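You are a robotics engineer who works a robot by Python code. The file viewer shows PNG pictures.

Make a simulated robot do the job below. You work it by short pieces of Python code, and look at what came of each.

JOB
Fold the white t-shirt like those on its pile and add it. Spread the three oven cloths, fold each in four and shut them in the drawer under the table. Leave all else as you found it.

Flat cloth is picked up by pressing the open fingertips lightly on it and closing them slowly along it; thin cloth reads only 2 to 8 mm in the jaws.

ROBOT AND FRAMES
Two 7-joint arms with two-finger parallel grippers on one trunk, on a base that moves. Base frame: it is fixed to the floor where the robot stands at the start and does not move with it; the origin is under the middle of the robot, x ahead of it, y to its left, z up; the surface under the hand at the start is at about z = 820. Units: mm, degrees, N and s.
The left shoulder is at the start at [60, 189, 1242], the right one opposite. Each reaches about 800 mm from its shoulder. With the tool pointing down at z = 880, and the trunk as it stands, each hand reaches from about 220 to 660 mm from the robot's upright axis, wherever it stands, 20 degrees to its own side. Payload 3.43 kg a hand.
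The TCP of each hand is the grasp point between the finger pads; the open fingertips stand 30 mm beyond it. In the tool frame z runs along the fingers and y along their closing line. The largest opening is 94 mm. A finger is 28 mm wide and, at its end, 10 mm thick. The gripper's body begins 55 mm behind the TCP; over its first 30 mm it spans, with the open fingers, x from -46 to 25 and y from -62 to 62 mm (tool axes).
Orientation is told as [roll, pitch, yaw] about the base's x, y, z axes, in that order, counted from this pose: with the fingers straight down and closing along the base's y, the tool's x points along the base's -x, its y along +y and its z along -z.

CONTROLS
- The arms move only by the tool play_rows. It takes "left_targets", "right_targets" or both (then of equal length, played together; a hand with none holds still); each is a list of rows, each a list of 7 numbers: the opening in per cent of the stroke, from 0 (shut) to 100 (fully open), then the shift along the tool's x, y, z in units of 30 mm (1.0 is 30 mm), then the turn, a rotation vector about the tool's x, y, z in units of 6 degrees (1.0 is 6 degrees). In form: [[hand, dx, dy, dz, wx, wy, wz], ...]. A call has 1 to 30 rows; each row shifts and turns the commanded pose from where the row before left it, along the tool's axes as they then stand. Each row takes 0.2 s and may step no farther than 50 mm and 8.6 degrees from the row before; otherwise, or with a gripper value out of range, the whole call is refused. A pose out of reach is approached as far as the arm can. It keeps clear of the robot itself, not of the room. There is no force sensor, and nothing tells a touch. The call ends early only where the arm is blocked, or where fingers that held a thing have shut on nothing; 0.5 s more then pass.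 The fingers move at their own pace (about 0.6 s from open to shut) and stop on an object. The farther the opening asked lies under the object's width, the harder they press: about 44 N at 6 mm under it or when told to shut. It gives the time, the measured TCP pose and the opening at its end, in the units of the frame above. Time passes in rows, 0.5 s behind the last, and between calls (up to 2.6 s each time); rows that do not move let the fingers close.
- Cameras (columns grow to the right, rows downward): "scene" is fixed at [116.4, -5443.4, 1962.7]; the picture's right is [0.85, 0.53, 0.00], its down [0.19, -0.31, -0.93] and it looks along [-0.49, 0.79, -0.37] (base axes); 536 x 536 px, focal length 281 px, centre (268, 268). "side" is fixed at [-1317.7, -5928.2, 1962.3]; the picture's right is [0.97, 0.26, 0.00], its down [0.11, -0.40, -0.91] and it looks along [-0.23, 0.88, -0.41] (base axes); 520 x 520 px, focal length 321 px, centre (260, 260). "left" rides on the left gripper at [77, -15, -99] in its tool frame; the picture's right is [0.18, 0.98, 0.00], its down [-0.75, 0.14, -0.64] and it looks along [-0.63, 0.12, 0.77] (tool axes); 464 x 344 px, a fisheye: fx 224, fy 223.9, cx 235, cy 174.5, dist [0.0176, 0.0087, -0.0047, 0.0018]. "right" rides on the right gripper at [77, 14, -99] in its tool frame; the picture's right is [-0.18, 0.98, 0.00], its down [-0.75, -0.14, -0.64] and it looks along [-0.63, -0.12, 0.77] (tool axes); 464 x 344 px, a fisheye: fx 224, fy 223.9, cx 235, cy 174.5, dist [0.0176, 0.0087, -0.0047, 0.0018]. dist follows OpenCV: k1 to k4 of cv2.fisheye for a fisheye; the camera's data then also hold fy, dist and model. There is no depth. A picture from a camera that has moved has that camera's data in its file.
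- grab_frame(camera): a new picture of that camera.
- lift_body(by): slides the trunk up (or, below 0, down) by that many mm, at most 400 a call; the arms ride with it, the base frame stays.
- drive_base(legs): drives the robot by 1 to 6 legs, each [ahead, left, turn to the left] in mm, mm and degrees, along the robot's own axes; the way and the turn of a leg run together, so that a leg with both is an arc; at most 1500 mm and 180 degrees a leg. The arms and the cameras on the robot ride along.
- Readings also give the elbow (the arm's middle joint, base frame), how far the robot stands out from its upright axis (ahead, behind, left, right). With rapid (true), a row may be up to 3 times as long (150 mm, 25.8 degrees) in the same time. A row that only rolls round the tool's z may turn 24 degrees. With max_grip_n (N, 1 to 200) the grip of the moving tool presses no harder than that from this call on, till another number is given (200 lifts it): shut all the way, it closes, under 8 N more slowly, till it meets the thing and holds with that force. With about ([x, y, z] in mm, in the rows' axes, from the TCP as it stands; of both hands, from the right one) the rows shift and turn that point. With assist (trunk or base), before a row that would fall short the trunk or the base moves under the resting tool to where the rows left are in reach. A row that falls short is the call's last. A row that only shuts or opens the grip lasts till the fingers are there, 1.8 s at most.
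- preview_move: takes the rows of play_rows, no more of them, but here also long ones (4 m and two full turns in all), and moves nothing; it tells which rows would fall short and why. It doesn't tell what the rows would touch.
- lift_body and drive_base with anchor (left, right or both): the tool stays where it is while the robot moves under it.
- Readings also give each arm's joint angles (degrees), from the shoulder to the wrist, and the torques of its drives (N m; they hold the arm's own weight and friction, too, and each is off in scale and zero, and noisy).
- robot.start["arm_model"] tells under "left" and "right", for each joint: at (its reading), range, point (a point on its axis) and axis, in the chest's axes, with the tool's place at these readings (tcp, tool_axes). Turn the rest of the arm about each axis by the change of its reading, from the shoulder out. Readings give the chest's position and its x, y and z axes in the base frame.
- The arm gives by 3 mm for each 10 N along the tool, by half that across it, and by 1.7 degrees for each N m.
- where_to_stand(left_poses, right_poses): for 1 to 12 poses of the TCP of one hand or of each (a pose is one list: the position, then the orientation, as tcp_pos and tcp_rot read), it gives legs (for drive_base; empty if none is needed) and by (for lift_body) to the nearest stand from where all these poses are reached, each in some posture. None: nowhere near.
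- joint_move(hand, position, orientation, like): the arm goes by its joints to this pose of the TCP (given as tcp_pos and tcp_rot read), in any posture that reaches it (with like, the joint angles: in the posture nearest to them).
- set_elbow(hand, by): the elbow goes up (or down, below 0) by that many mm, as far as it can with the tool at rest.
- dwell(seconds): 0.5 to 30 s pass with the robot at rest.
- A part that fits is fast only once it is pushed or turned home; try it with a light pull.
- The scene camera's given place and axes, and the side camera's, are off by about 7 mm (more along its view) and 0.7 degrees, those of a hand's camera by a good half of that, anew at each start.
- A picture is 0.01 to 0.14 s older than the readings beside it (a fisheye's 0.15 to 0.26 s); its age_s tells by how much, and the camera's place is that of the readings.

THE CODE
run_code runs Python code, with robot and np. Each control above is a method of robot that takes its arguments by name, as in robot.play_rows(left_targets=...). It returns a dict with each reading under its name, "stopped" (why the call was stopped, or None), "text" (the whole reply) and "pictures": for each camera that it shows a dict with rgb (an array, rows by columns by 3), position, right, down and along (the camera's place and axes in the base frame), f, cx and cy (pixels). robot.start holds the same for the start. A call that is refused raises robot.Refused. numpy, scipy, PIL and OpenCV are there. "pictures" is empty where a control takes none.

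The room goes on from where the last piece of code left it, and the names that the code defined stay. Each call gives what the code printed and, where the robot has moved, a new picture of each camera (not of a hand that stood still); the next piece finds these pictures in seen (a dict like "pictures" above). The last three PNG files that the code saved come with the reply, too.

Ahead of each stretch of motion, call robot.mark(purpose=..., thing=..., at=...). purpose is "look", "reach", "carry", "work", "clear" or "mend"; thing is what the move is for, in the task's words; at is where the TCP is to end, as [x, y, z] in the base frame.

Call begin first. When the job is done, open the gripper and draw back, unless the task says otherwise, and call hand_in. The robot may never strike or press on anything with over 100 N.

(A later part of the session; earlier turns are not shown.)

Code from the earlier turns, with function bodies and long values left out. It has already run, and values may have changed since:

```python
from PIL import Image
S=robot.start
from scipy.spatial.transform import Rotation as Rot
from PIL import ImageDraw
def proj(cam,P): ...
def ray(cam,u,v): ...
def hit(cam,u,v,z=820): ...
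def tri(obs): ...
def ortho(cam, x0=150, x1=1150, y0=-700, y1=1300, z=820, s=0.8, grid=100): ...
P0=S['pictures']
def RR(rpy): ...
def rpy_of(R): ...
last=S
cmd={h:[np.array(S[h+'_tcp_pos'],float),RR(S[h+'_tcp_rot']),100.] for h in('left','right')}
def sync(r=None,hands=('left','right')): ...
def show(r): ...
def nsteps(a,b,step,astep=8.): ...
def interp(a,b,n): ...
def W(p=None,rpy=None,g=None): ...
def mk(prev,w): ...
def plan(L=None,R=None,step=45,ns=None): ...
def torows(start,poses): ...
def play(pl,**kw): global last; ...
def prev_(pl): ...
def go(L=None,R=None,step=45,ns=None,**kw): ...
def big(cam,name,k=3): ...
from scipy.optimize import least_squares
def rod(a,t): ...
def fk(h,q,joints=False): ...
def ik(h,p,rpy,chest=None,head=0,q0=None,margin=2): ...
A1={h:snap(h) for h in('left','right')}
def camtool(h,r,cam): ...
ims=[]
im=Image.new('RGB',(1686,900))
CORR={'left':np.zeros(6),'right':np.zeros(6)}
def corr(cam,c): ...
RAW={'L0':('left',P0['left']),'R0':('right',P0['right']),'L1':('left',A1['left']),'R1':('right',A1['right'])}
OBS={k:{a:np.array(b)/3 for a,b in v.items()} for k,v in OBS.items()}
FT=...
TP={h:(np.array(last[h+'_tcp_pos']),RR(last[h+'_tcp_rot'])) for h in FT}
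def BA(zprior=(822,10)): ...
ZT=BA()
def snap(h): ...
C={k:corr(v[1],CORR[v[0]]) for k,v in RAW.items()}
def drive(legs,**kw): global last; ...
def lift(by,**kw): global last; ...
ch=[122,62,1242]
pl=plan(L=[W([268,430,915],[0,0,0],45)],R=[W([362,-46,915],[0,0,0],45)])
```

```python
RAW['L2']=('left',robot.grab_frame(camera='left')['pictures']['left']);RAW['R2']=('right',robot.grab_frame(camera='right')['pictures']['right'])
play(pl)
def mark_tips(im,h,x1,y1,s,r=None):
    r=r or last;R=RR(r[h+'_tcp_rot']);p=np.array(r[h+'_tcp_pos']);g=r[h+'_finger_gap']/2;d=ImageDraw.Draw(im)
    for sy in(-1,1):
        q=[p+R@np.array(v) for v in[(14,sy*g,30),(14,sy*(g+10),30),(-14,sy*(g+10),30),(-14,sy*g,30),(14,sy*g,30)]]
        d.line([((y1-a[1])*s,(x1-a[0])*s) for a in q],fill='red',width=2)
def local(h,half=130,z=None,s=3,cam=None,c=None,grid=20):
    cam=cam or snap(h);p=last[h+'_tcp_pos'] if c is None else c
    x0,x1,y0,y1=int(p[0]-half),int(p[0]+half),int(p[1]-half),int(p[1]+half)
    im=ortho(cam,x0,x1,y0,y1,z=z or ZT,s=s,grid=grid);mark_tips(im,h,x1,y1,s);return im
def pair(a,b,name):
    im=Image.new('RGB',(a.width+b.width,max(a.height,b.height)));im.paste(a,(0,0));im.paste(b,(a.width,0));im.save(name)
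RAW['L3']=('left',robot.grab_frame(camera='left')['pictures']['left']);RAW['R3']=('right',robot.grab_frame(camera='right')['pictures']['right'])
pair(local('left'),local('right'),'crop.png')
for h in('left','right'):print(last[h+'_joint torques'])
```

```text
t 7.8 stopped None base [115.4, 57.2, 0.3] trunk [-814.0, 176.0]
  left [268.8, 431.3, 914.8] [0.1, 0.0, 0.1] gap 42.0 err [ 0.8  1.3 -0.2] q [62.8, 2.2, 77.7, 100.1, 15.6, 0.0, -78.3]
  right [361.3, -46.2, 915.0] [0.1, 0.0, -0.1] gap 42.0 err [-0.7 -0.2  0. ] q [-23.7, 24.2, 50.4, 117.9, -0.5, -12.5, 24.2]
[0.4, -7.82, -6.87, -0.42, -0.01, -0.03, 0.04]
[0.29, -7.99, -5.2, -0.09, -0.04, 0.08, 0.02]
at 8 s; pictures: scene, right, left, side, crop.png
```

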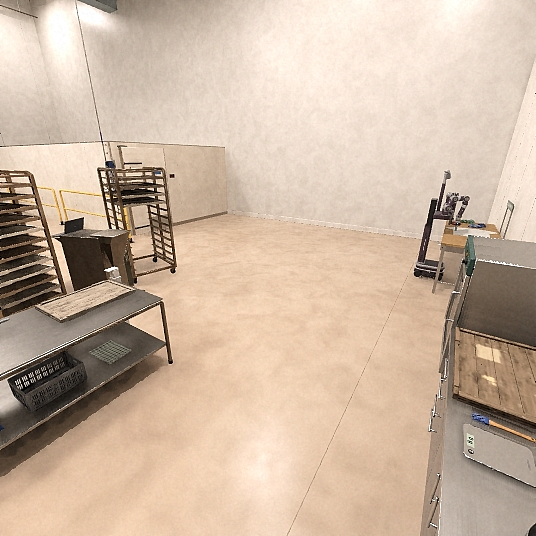

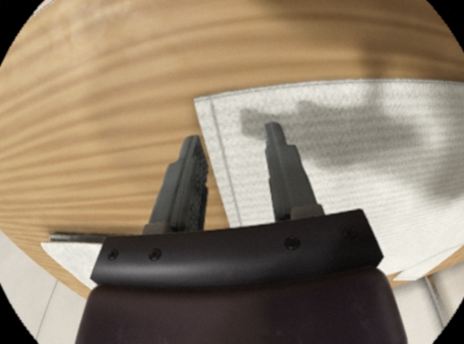

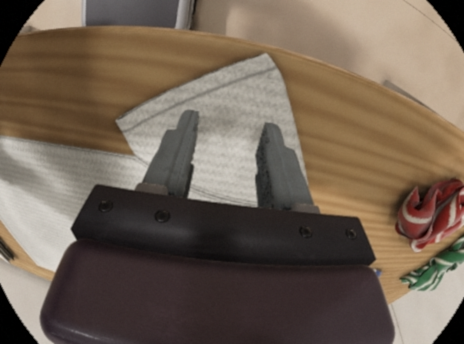

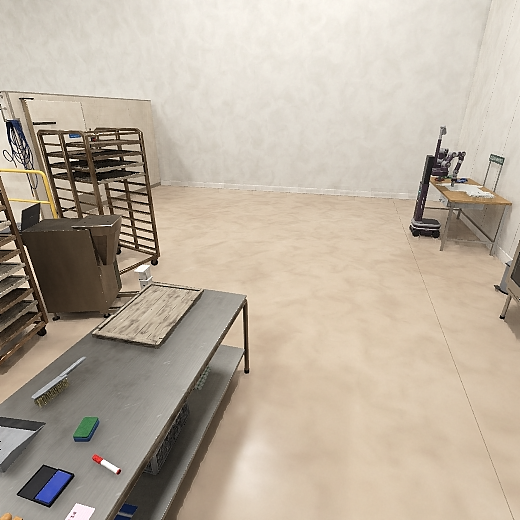

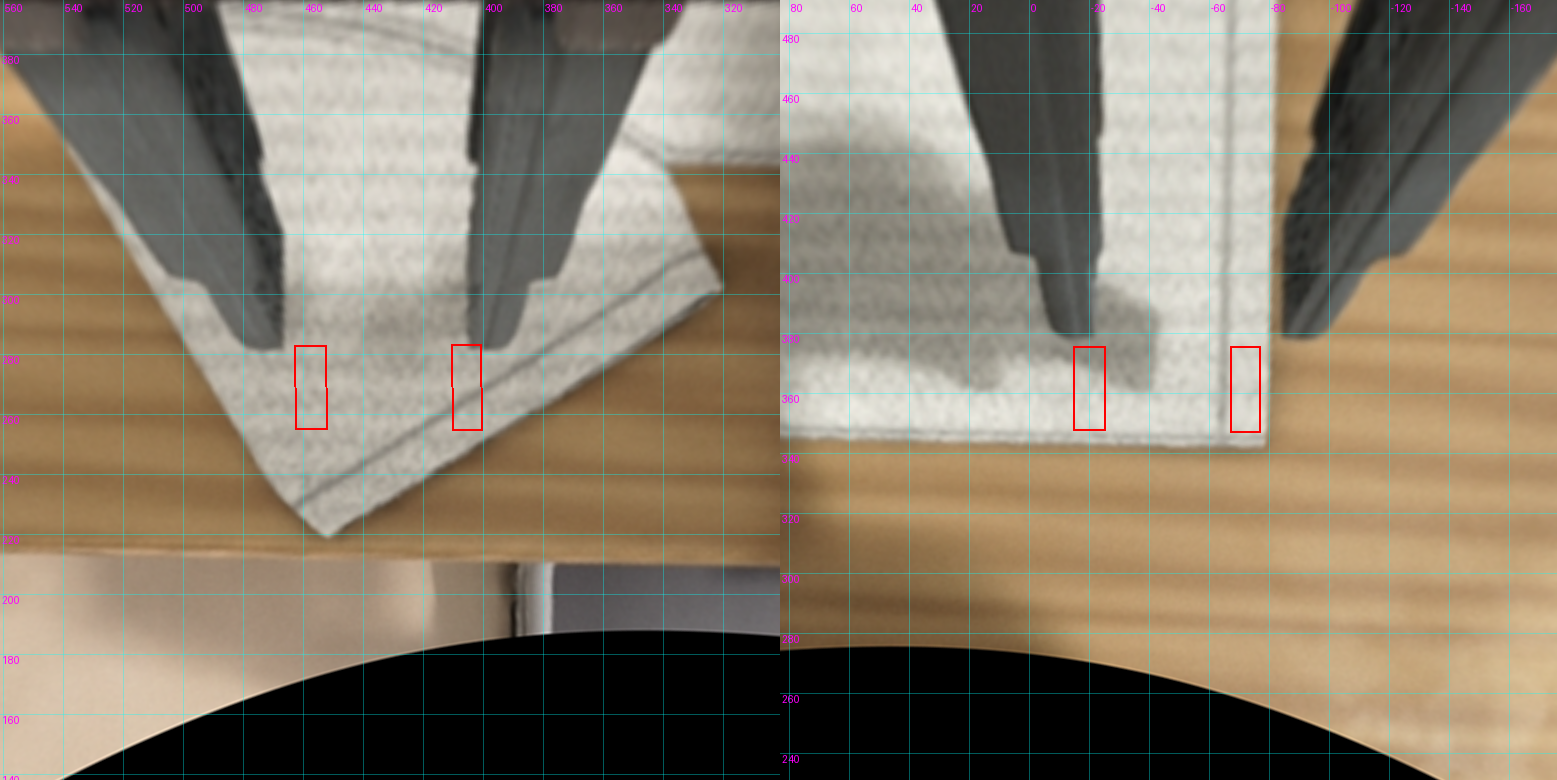

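```python
def errz(h): return last[h+'_tcp_pos'][2]-cmd[h][0][2]
def tq():
    for h in('left','right'):print('   ',h,last[h+'_joint torques'])
go(L=[W([261,436,866]),W([260,436,856])],R=[W([360,-45,866]),W([359,-45,856])],step=[30,8]);tq()
for z in (852,848):
    a={}
    if errz('left')<1.2: a['L']=[W([260,436,z])]
    if errz('right')<1.2: a['R']=[W([359,-45,z])]
    if a: go(**a);tq()
pair(local('left',80,821,5),local('right',80,821,5),'crop.png')
```

```text
t 9.5 stopped None base [115.4, 57.2, 0.3] trunk [-814.0, 176.0]
  left [261.0, 435.9, 855.8] [0.1, 0.0, 0.1] gap 42.0 err [ 1.  -0.1 -0.2] q [65.3, 7.3, 93.5, 79.2, 13.4, -0.2, -78.6]
  right [358.4, -45.0, 857.1] [0.1, 0.0, 0.0] gap 42.0 err [-0.6  0.   1.1] q [-24.3, 36.0, 54.6, 107.5, -0.4, -18.1, 24.7]
    left [0.17, -8.35, -5.58, -0.58, 0.06, 0.02, -0.04]
    right [0.6, -9.27, -4.12, 0.44, 0.02, 0.07, 0.02]
t 10.2 stopped None base [115.4, 57.2, 0.3] trunk [-814.0, 176.0]
  left [260.8, 436.0, 853.9] [0.1, -0.1, 0.1] gap 42.0 err [0.8 0.  1.9] q [65.3, 7.4, 94.2, 78.2, 13.3, 0.0, -78.5]
  right [358.5, -45.2, 854.3] [0.1, -0.1, 0.0] gap 42.0 err [-0.5 -0.2  2.3] q [-24.3, 36.6, 54.7, 106.9, -0.3, -18.4, 24.6]
    left [-0.22, -7.06, -5.7, -0.14, 0.04, -0.05, -0.04]
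    right [0.0, -7.45, -3.46, 0.05, 0.08, 0.08, 0.01]
at 10 s; pictures: scene, right, left, side, crop.png
```

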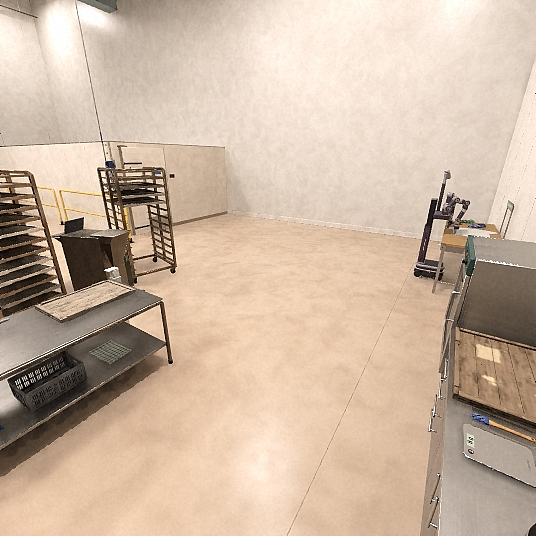

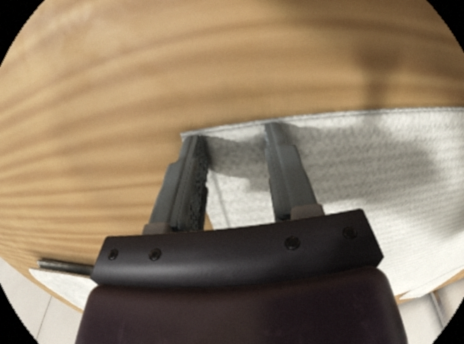

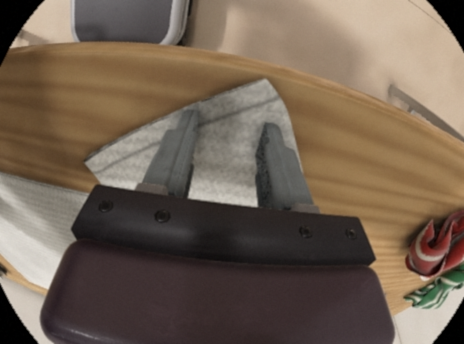

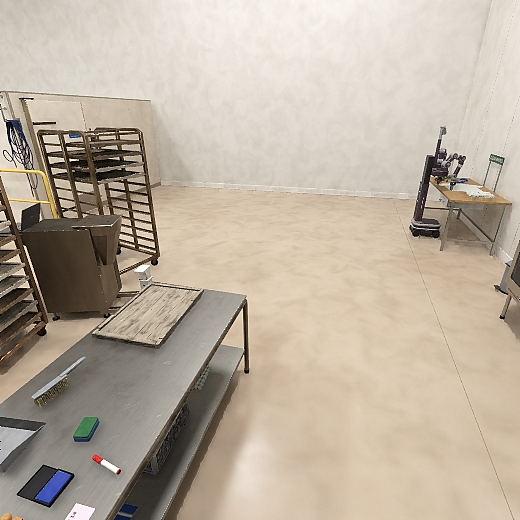

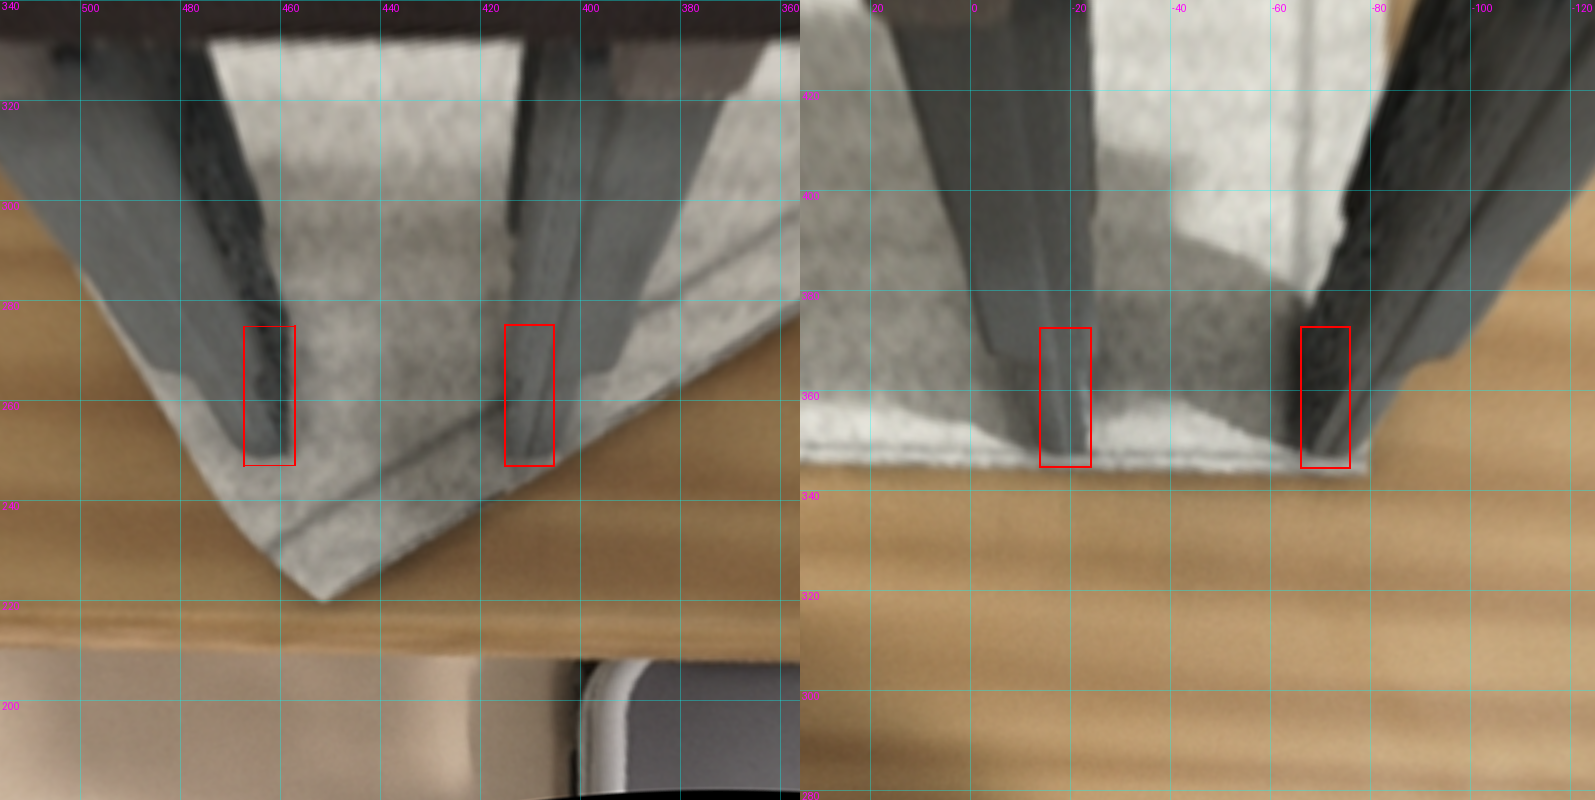

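```python
ZT=823
go(L=[W([260,436,852],g=0)],R=[W([359,-33,851.5],g=0)],ns=[8])
robot.mark(purpose='work',thing='white t-shirt, fold near side',at=[665,430,870])
go(L=[W([280,436,890])],R=[W([372,-33,880])],step=15)
pair(Image.fromarray(snap('left')['rgb']).resize((928,688),Image.LANCZOS),Image.fromarray(snap('right')['rgb']).resize((928,688),Image.LANCZOS),'crop.png')
```

```text
t 12.2 stopped None base [115.5, 57.2, 0.3] trunk [-814.0, 176.0]
  left [260.3, 435.9, 853.9] [-0.1, -0.2, 0.0] gap 4.1 err [ 0.3 -0.1  1.9] q [65.7, 6.5, 95.3, 77.3, 13.1, 0.8, -78.7]
  right [357.9, -33.8, 854.2] [-0.1, -0.2, -0.4] gap 3.7 err [-1.1 -0.8  2.7] q [-27.6, 36.8, 54.3, 106.4, 0.7, -17.5, 27.3]
t 13.2 stopped None base [115.4, 57.2, 0.3] trunk [-814.0, 176.0]
  left [280.8, 435.4, 890.4] [0.0, -0.1, 0.1] gap 4.0 err [ 0.8 -0.6  0.4] q [60.6, 5.9, 82.3, 91.3, 14.2, 0.4, -74.7]
  right [371.1, -33.1, 880.7] [-0.1, -0.1, -0.2] gap 3.7 err [-0.9 -0.1  0.7] q [-25.9, 31.7, 51.6, 109.9, 0.3, -13.3, 25.9]
at 14 s; pictures: scene, right, left, side, crop.png
```

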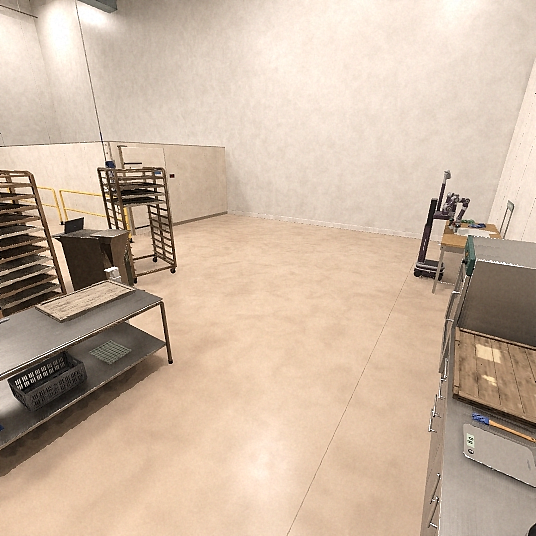

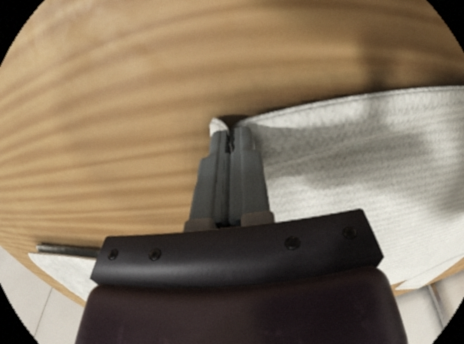

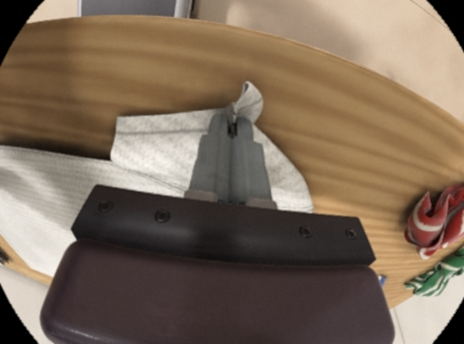

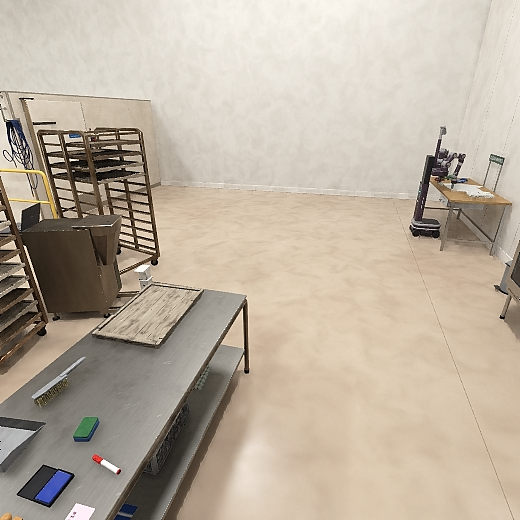

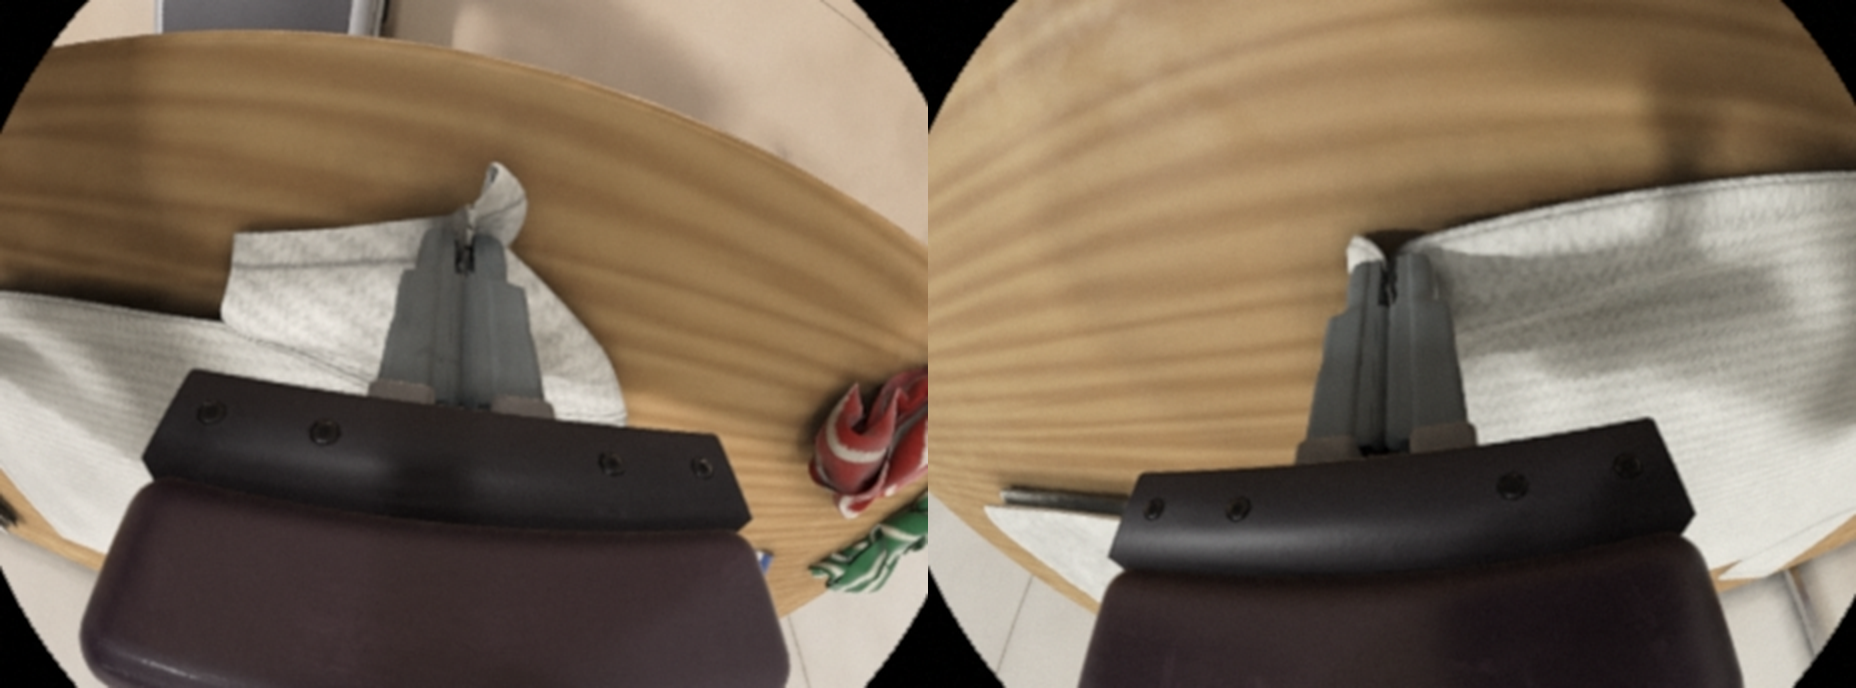

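```python
def tip(p,rpy,g=None):
    R=RR(rpy) if np.ndim(rpy)==1 else rpy
    return W(np.array(p,float)-30*R[:,2],rpy,g)
L=[tip([400,435,965],[0,0,0]),tip([460,434,990],[0,0,0]),tip([530,433,955],[0,0,0]),tip([660,430,845],[0,0,0])]
R=[tip([420,-33,893],[0,8,0]),tip([452,-34,902],[0,13,0]),tip([488,-35,888],[0,18,0]),tip([548,-37,840],[0,25,0])]
pl=plan(L=L,R=R,step=28);r=prev_(pl)
if 'every row' in r['text']: play(pl)
pair(local('left',200,826,2,grid=50,c=[700,430]),local('right',200,826,2,grid=50),'crop.png')
```

```text
19 rows: every row is in reach
STOPPED t: 19.9
left_tcp_pos: [661.4, 430.2, 875.0]
left_tcp_rot: [-0.1, 0.1, 0.0]
left_finger_gap: 4.1
left_joint angles: [20.5, 84.5, -7.3, 64.1, 0.1, 38.7, -20.5]
left_joint torques: [0.55, -19.68, -10.21, -4.06, -0.06, -0.21, -0.03]
left_elbow: [475.1, 361.1, 1270.9]
right_tcp_pos: [538.2, -39.0, 882.7]
right_tcp_rot: [7.5, 20.5, 2.9]
right_finger_gap: 3.7
right_joint angles: [-8.6, 77.6, -10.2, 93.1, -165.0, -40.0, 173.9]
right_joint torques: [0.37, -14.6, -7.36, -2.48, -0.06, -0.41, -0.03]
right_elbow: [486.3, -81.9, 1317.9]
left joints allow a turn about the tool's z of: [150.0, -190.0]
right j
t 19.9 stopped stopped in row 19 (right hand): the arm was blocked; the commanded pose is now the measured one base [115.4, 57.2, 0.3] trunk [-827.0, 163.0]
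  left [661.4, 430.2, 875.0] [-0.1, 0.1, 0.0] gap 4.1 err [1.4 0.2 0. ] q [20.5, 84.5, -7.3, 64.1, 0.1, 38.7, -20.5]
  right [538.2, -39.0, 882.7] [7.5, 20.5, 2.9] gap 3.7 err [-22.5  -2.   15.5] q [-8.6, 77.6, -10.2, 93.1, -165.0, -40.0, 173.9]
at 20 s; pictures: scene, right, left, side, crop.png
```

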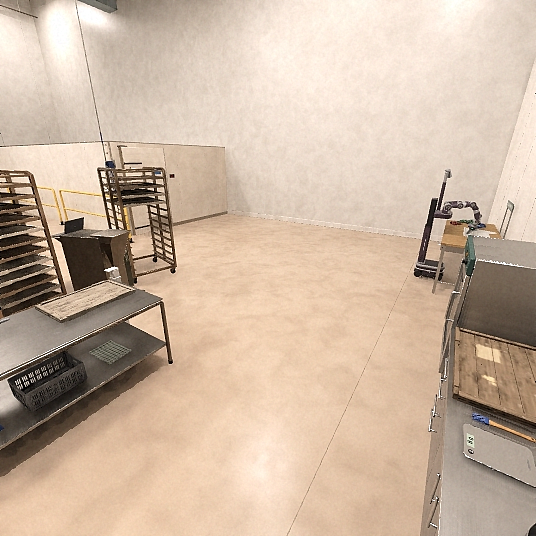

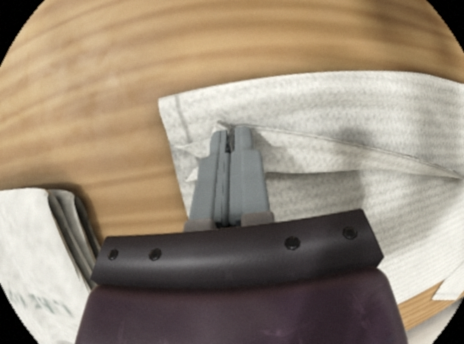

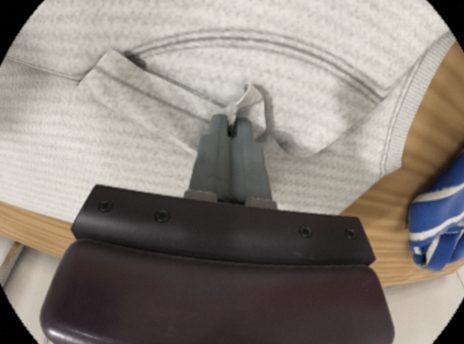

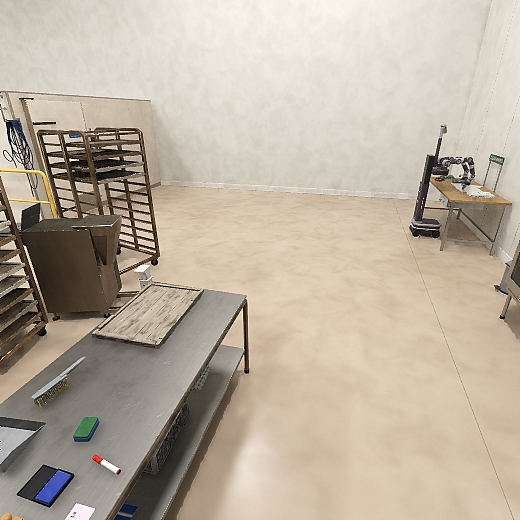

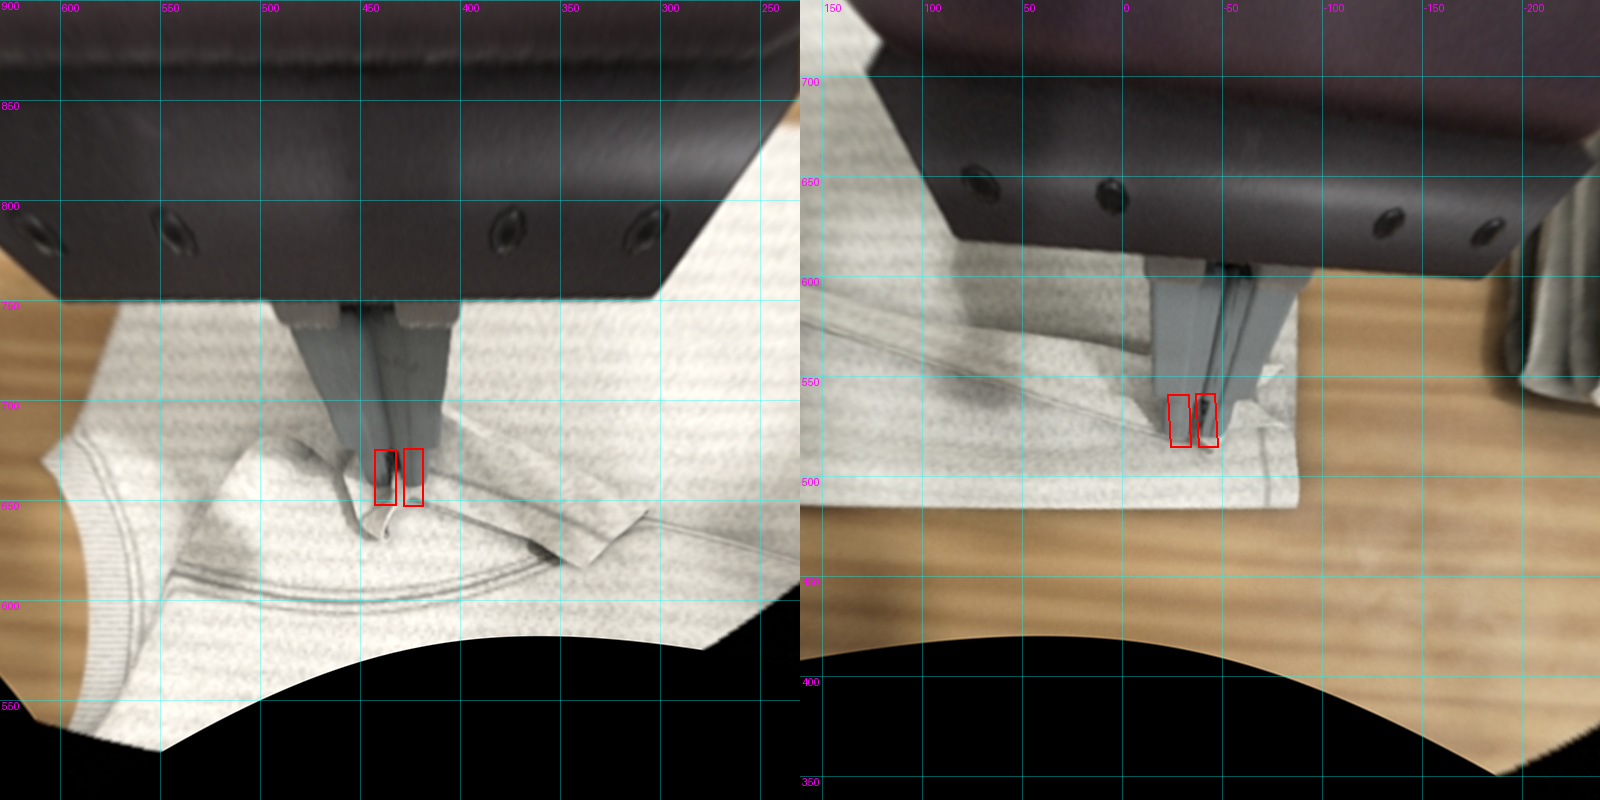

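```python
print(last['text'])
cl,cr=snap('left'),snap('right')
pair(ortho(cl,300,1050,-200,750,z=826,s=1,grid=50),ortho(cr,300,1050,-200,750,z=826,s=1,grid=50),'crop.png')
big(cl,'l.png');big(cr,'r.png')
```

```text
t: 19.9
left_tcp_pos: [661.4, 430.2, 875.0]
left_tcp_rot: [-0.1, 0.1, 0.0]
left_finger_gap: 4.1
left_joint angles: [20.5, 84.5, -7.3, 64.1, 0.1, 38.7, -20.5]
left_joint torques: [0.55, -19.68, -10.21, -4.06, -0.06, -0.21, -0.03]
left_elbow: [475.1, 361.1, 1270.9]
right_tcp_pos: [538.2, -39.0, 882.7]
right_tcp_rot: [7.5, 20.5, 2.9]
right_finger_gap: 3.7
right_joint angles: [-8.6, 77.6, -10.2, 93.1, -165.0, -40.0, 173.9]
right_joint torques: [0.37, -14.6, -7.36, -2.48, -0.06, -0.41, -0.03]
right_elbow: [486.3, -81.9, 1317.9]
left joints allow a turn about the tool's z of: [150.0, -190.0]
right joints allow a turn about the tool's z of: [0.0, 0.0]
trunk travel left (down, up): [-827.0, 163.0]
robot x, y, heading: [115.4, 57.2, 0.3]
stands out: [600.0, 260.0, 420.0, 260.0]
chest position: [117.9, 61.1, 1254.5]
chest axes: [[1.0, -0.0001, -0.0025], [0.0001, 1.0, -0.0008], [0.0025, 0.0008, 1.0]]
stopped in row 19 (right hand): the arm was blocked; the commanded pose is now the measured one
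at 20 s; pictures: crop.png, l.png, r.png
```

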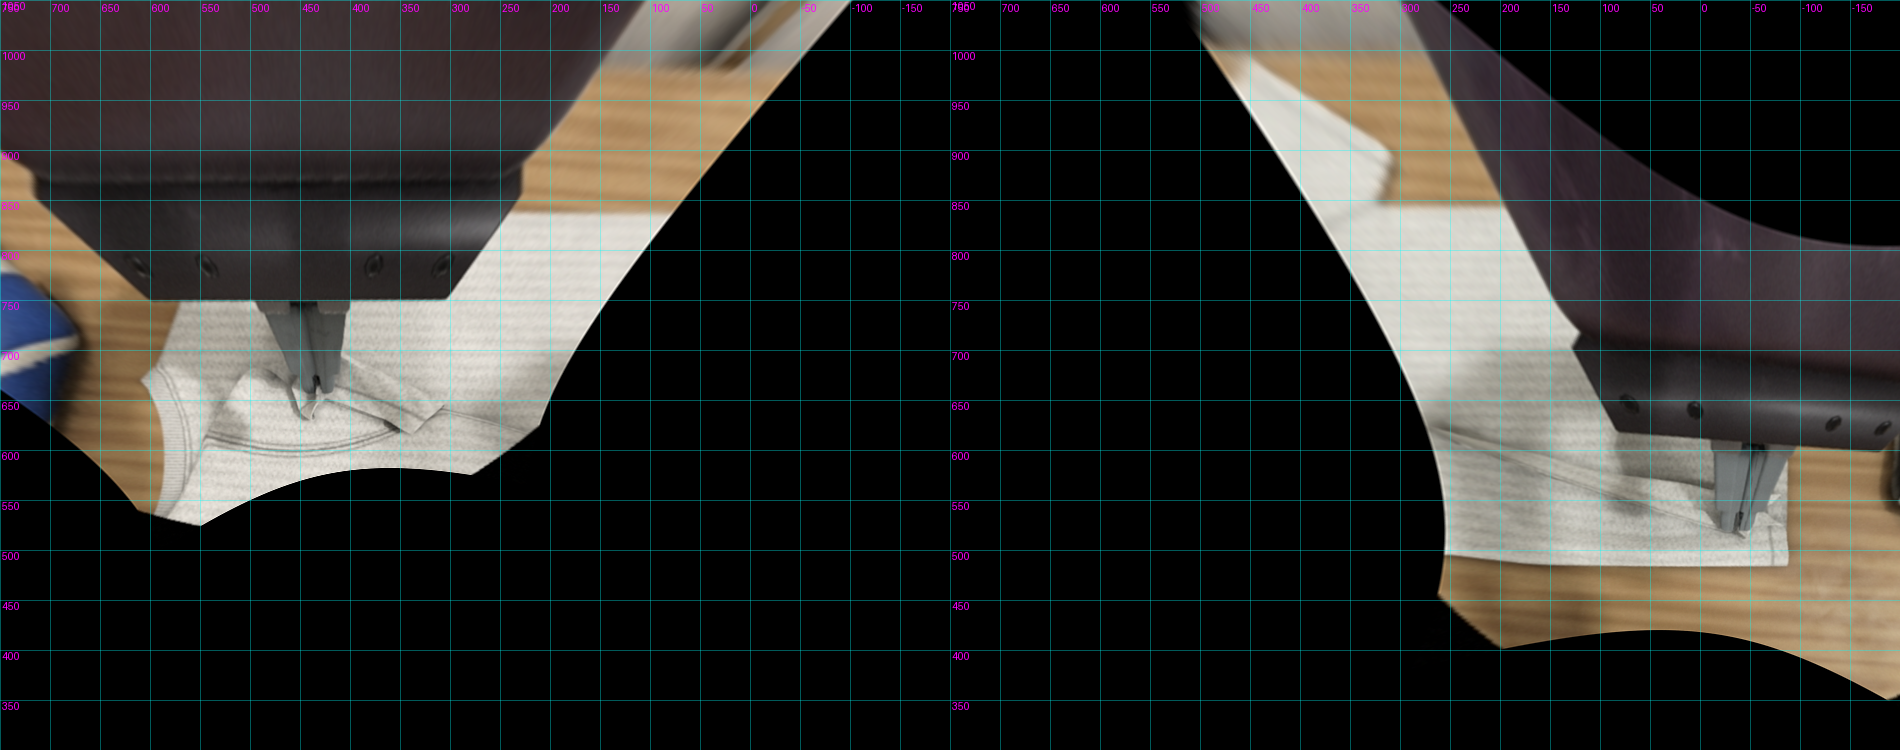

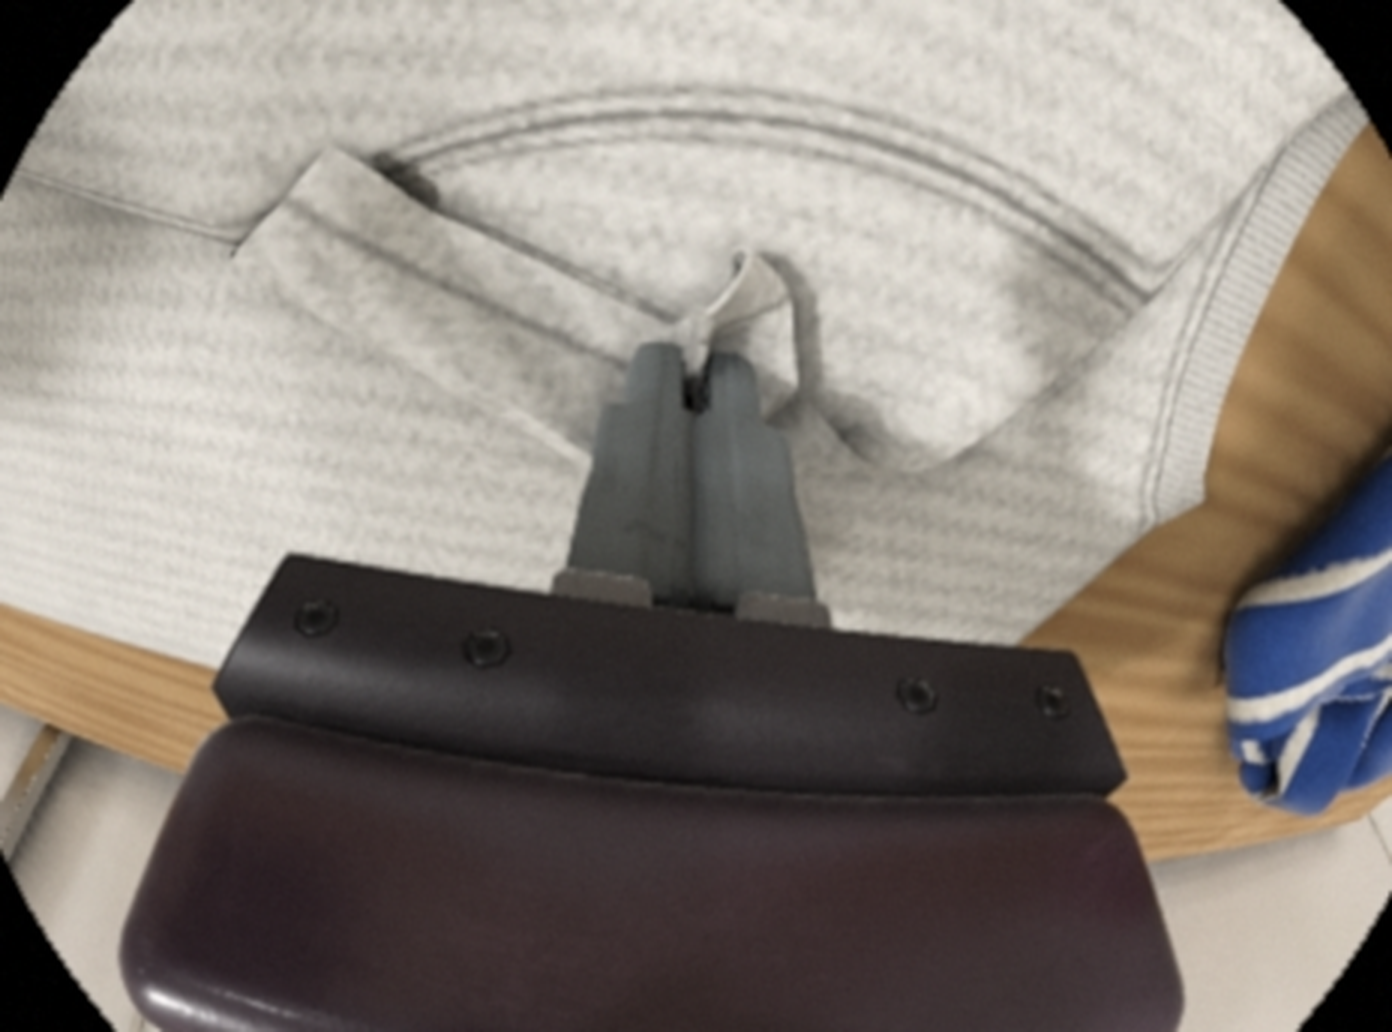

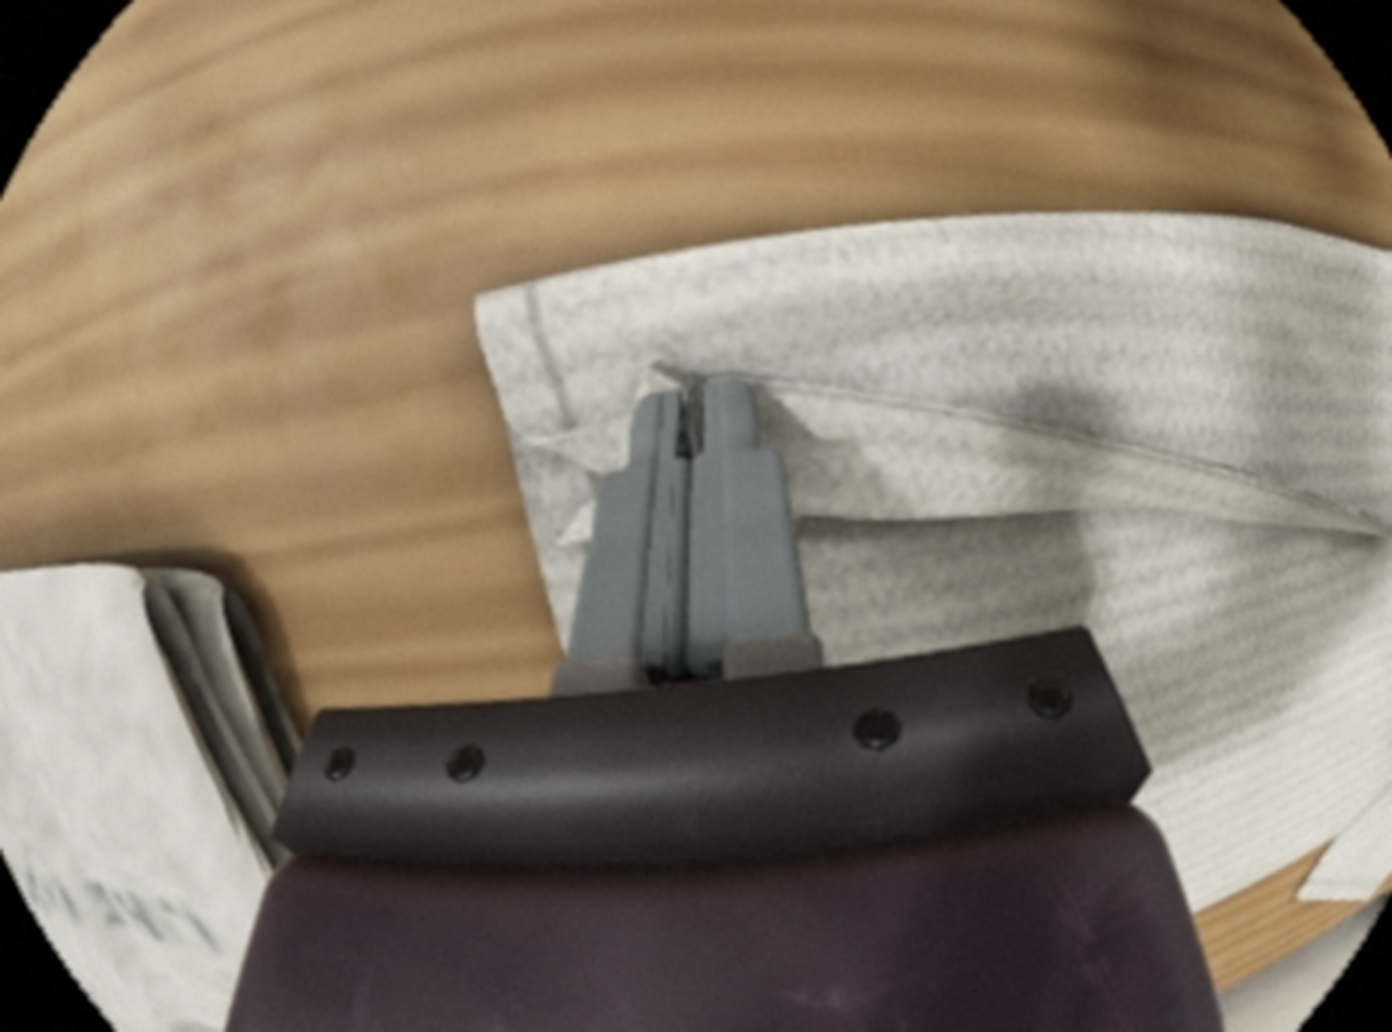

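```python
sync()
def chain(h,ws,q=None,chest=None,head=None):
    q=np.array(last[h+'_joint angles']) if q is None else q
    head=last['robot x, y, heading'][2] if head is None else head
    for w in ws:
        e,q=ik(h,w[0],w[1],chest,head,q0=q);print(h,np.round(w[0]),np.round(w[1] if np.ndim(w[1])==1 else rpy_of(w[1])),e,q)
for rp in ([7.5,20,3],[12,22,0],[15,25,-5]):
    chain('right',[tip([525,-35,856],rp),tip([478,-35,915],rp),tip([425,-35,885],rp),tip([492,-35,838],rp)])
```

```text
right [535. -38. 884.] [ 8. 20.  3.] 9.9 [  -8.   78.  -12.   97. -162.  -37.  170.]
right [488. -38. 943.] [ 8. 20.  3.] 3.7 [  -9.   65.  -12.  114. -161.  -33.  170.]
right [435. -38. 913.] [ 8. 20.  3.] 0.0 [ -11.   66.   -7.  121. -151.  -22.  161.]
right [502. -38. 866.] [ 8. 20.  3.] 0.5 [  -9.   79.  -12.  102. -161.  -31.  170.]
right [536. -41. 883.] [12 22  0] 0.0 [  -6.   78.  -10.   93. -159.  -42.  169.]
right [489. -41. 942.] [12 22  0] 0.0 [  -6.   64.   -8.  111. -155.  -36.  166.]
right [436. -41. 912.] [12 22  0] 0.0 [  -7.   64.   -2.  117. -144.  -25.  154.]
right [503. -41. 865.] [12 22  0] 0.0 [  -6.   77.   -6.   98. -154.  -35.  165.]
right [537. -44. 882.] [15 25 -5] 0.0 [  -3.   80.  -10.   91. -154.  -45.  169.]
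right [490. -44. 941.] [15 25 -5] 0.0 [  -3.   65.   -8.  109. -150.  -40.  164.]
right [437. -44. 911.] [15 25 -5] 0.0 [  -4.   65.   -2.  116. -139.  -29.  152.]
right [504. -44. 864.] [15 25 -5] 0.0 [  -3.   79.   -6.   96. -149.  -38.  163.]
at 20 s; pictures: none, as the robot has not moved
```

```python
robot.mark(purpose='mend',thing='white t-shirt, near side fold too deep',at=[601,431,873])
rp=[14,22,0]
L=[tip([505,432,1022],[0,0,0]),tip([435,433,985],[0,0,0]),tip([475,433,975],[0,0,0]),tip([602,431,843],[0,0,0])]
R=[tip([487,-35,915],rp),tip([438,-35,888],rp),tip([455,-35,885],rp),tip([502,-36,842],rp)]
pl=plan(L=L,R=R,step=28);r=prev_(pl)
if 'every row' in r['text']: play(pl)
def view2(x0=300,x1=1050,y0=-200,y1=750,z=826,s=1,name='crop.png'):
    cl,cr=snap('left'),snap('right')
    pair(ortho(cl,x0,x1,y0,y1,z=z,s=s,grid=50),ortho(cr,x0,x1,y0,y1,z=z,s=s,grid=50),name);return cl,cr
view2()
```

```text
21 rows: every row is in reach
t 24.7 stopped None base [115.4, 57.2, 0.3] trunk [-827.0, 163.0]
  left [601.2, 430.6, 873.0] [-0.1, 0.1, 0.0] gap 4.1 err [-0.8 -0.4  0. ] q [23.1, 72.9, 2.1, 79.6, 0.1, 25.4, -23.2]
  right [511.8, -43.7, 868.6] [14.3, 22.0, 0.1] gap 3.7 err [-1.1 -0.4 -0.4] q [-4.7, 76.9, -6.0, 96.0, -152.8, -37.0, 162.1]
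at 25 s; pictures: scene, right, left, side, crop.png
```

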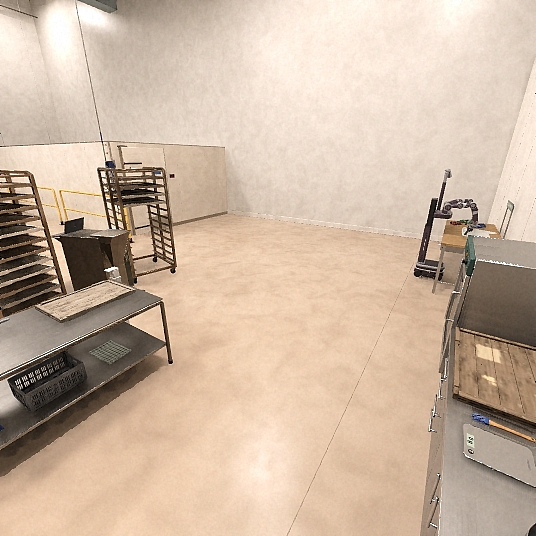

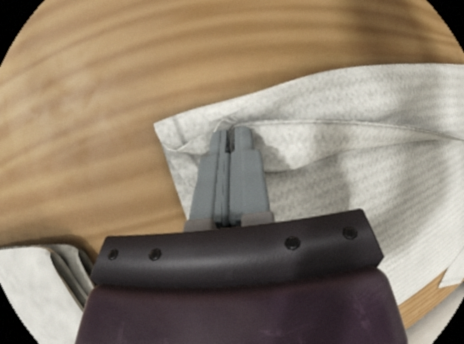

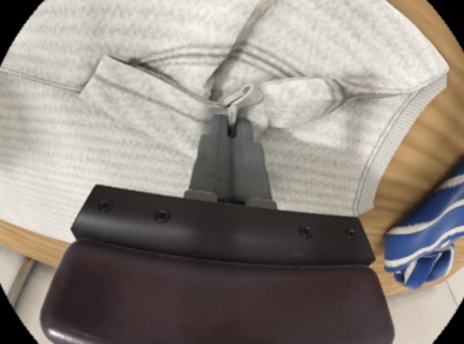

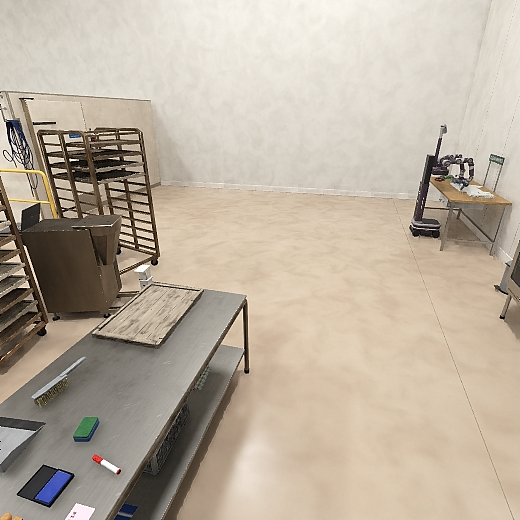

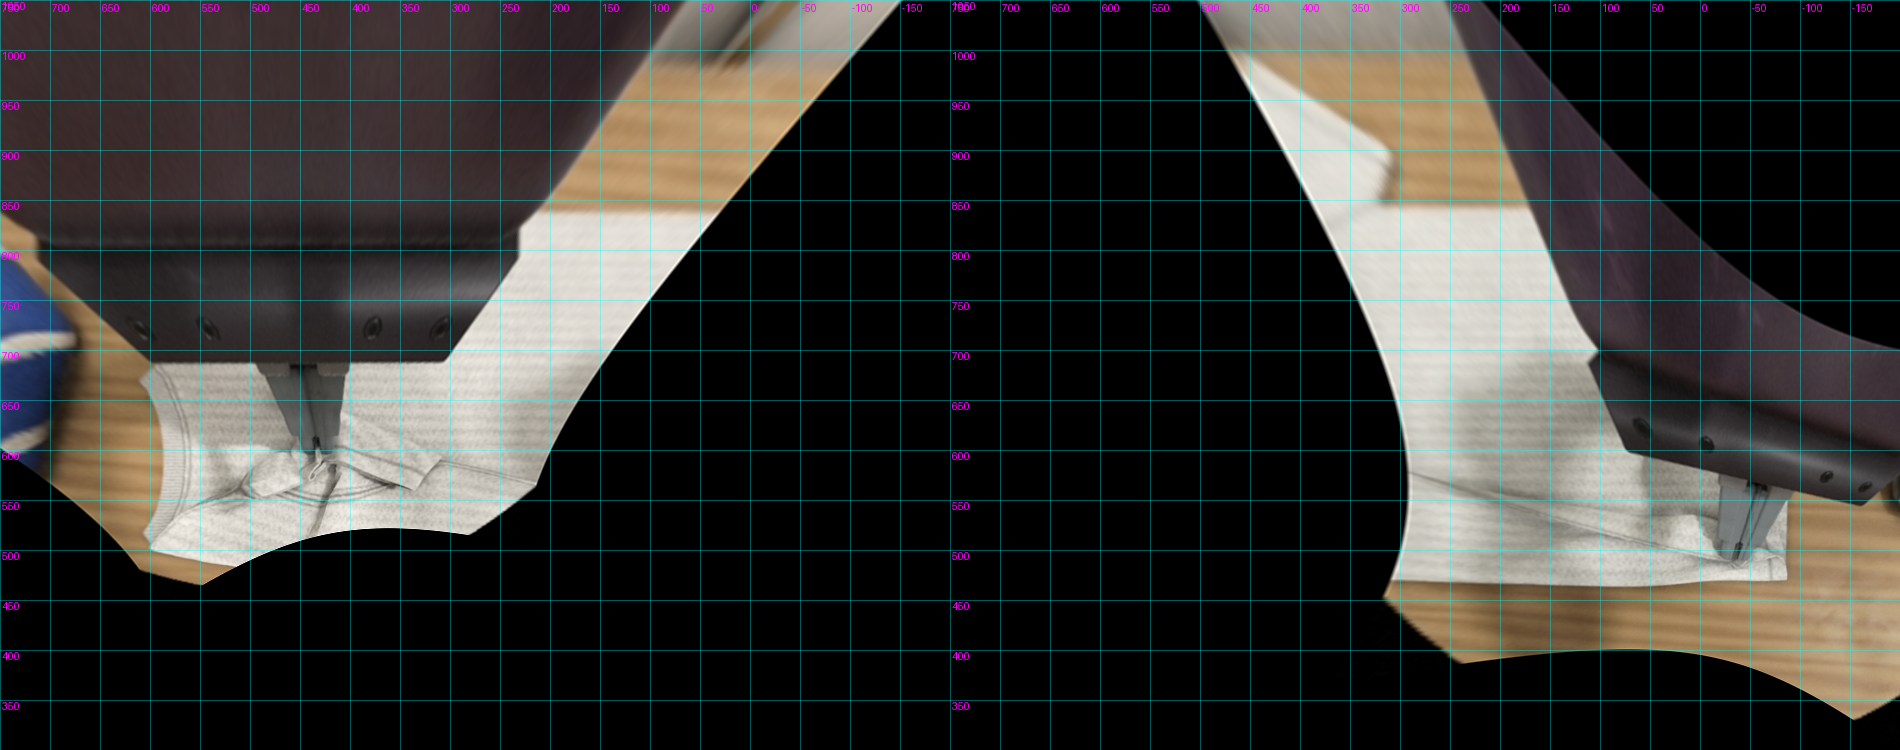

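```python
robot.mark(purpose='clear',thing='white t-shirt',at=[560,430,1100])
L=[tip([604,431,846],[0,0,0],35),tip([615,431,900],[0,0,0],45),W([520,400,1130],[0,0,0],45)]
R=[tip([505,-36,845],rp,35),tip([512,-36,895],rp,45),W([470,-50,1020],rp,45)]
pl=plan(L=L,R=R,step=[20,25,45],ns=[3,0,0]);r=prev_(pl)
if 'every row' in r['text']: play(pl)
cl,cr=view2();big(cl,'l.png')
```

```text
11 rows: every row is in reach
t 27.4 stopped None base [115.4, 57.2, 0.3] trunk [-827.0, 163.0]
  left [518.8, 399.2, 1130.7] [0.1, -0.3, 0.1] gap 42.0 err [-1.2 -0.8  0.7] q [23.6, 26.4, 0.9, 113.1, 0.0, 39.3, -23.6]
  right [468.6, -50.9, 1019.9] [14.2, 21.8, 0.1] gap 42.7 err [-1.4 -0.9 -0.1] q [-4.3, 48.6, -5.5, 119.3, -155.5, -41.1, 165.1]
at 27 s; pictures: scene, right, left, side, crop.png, l.png
```

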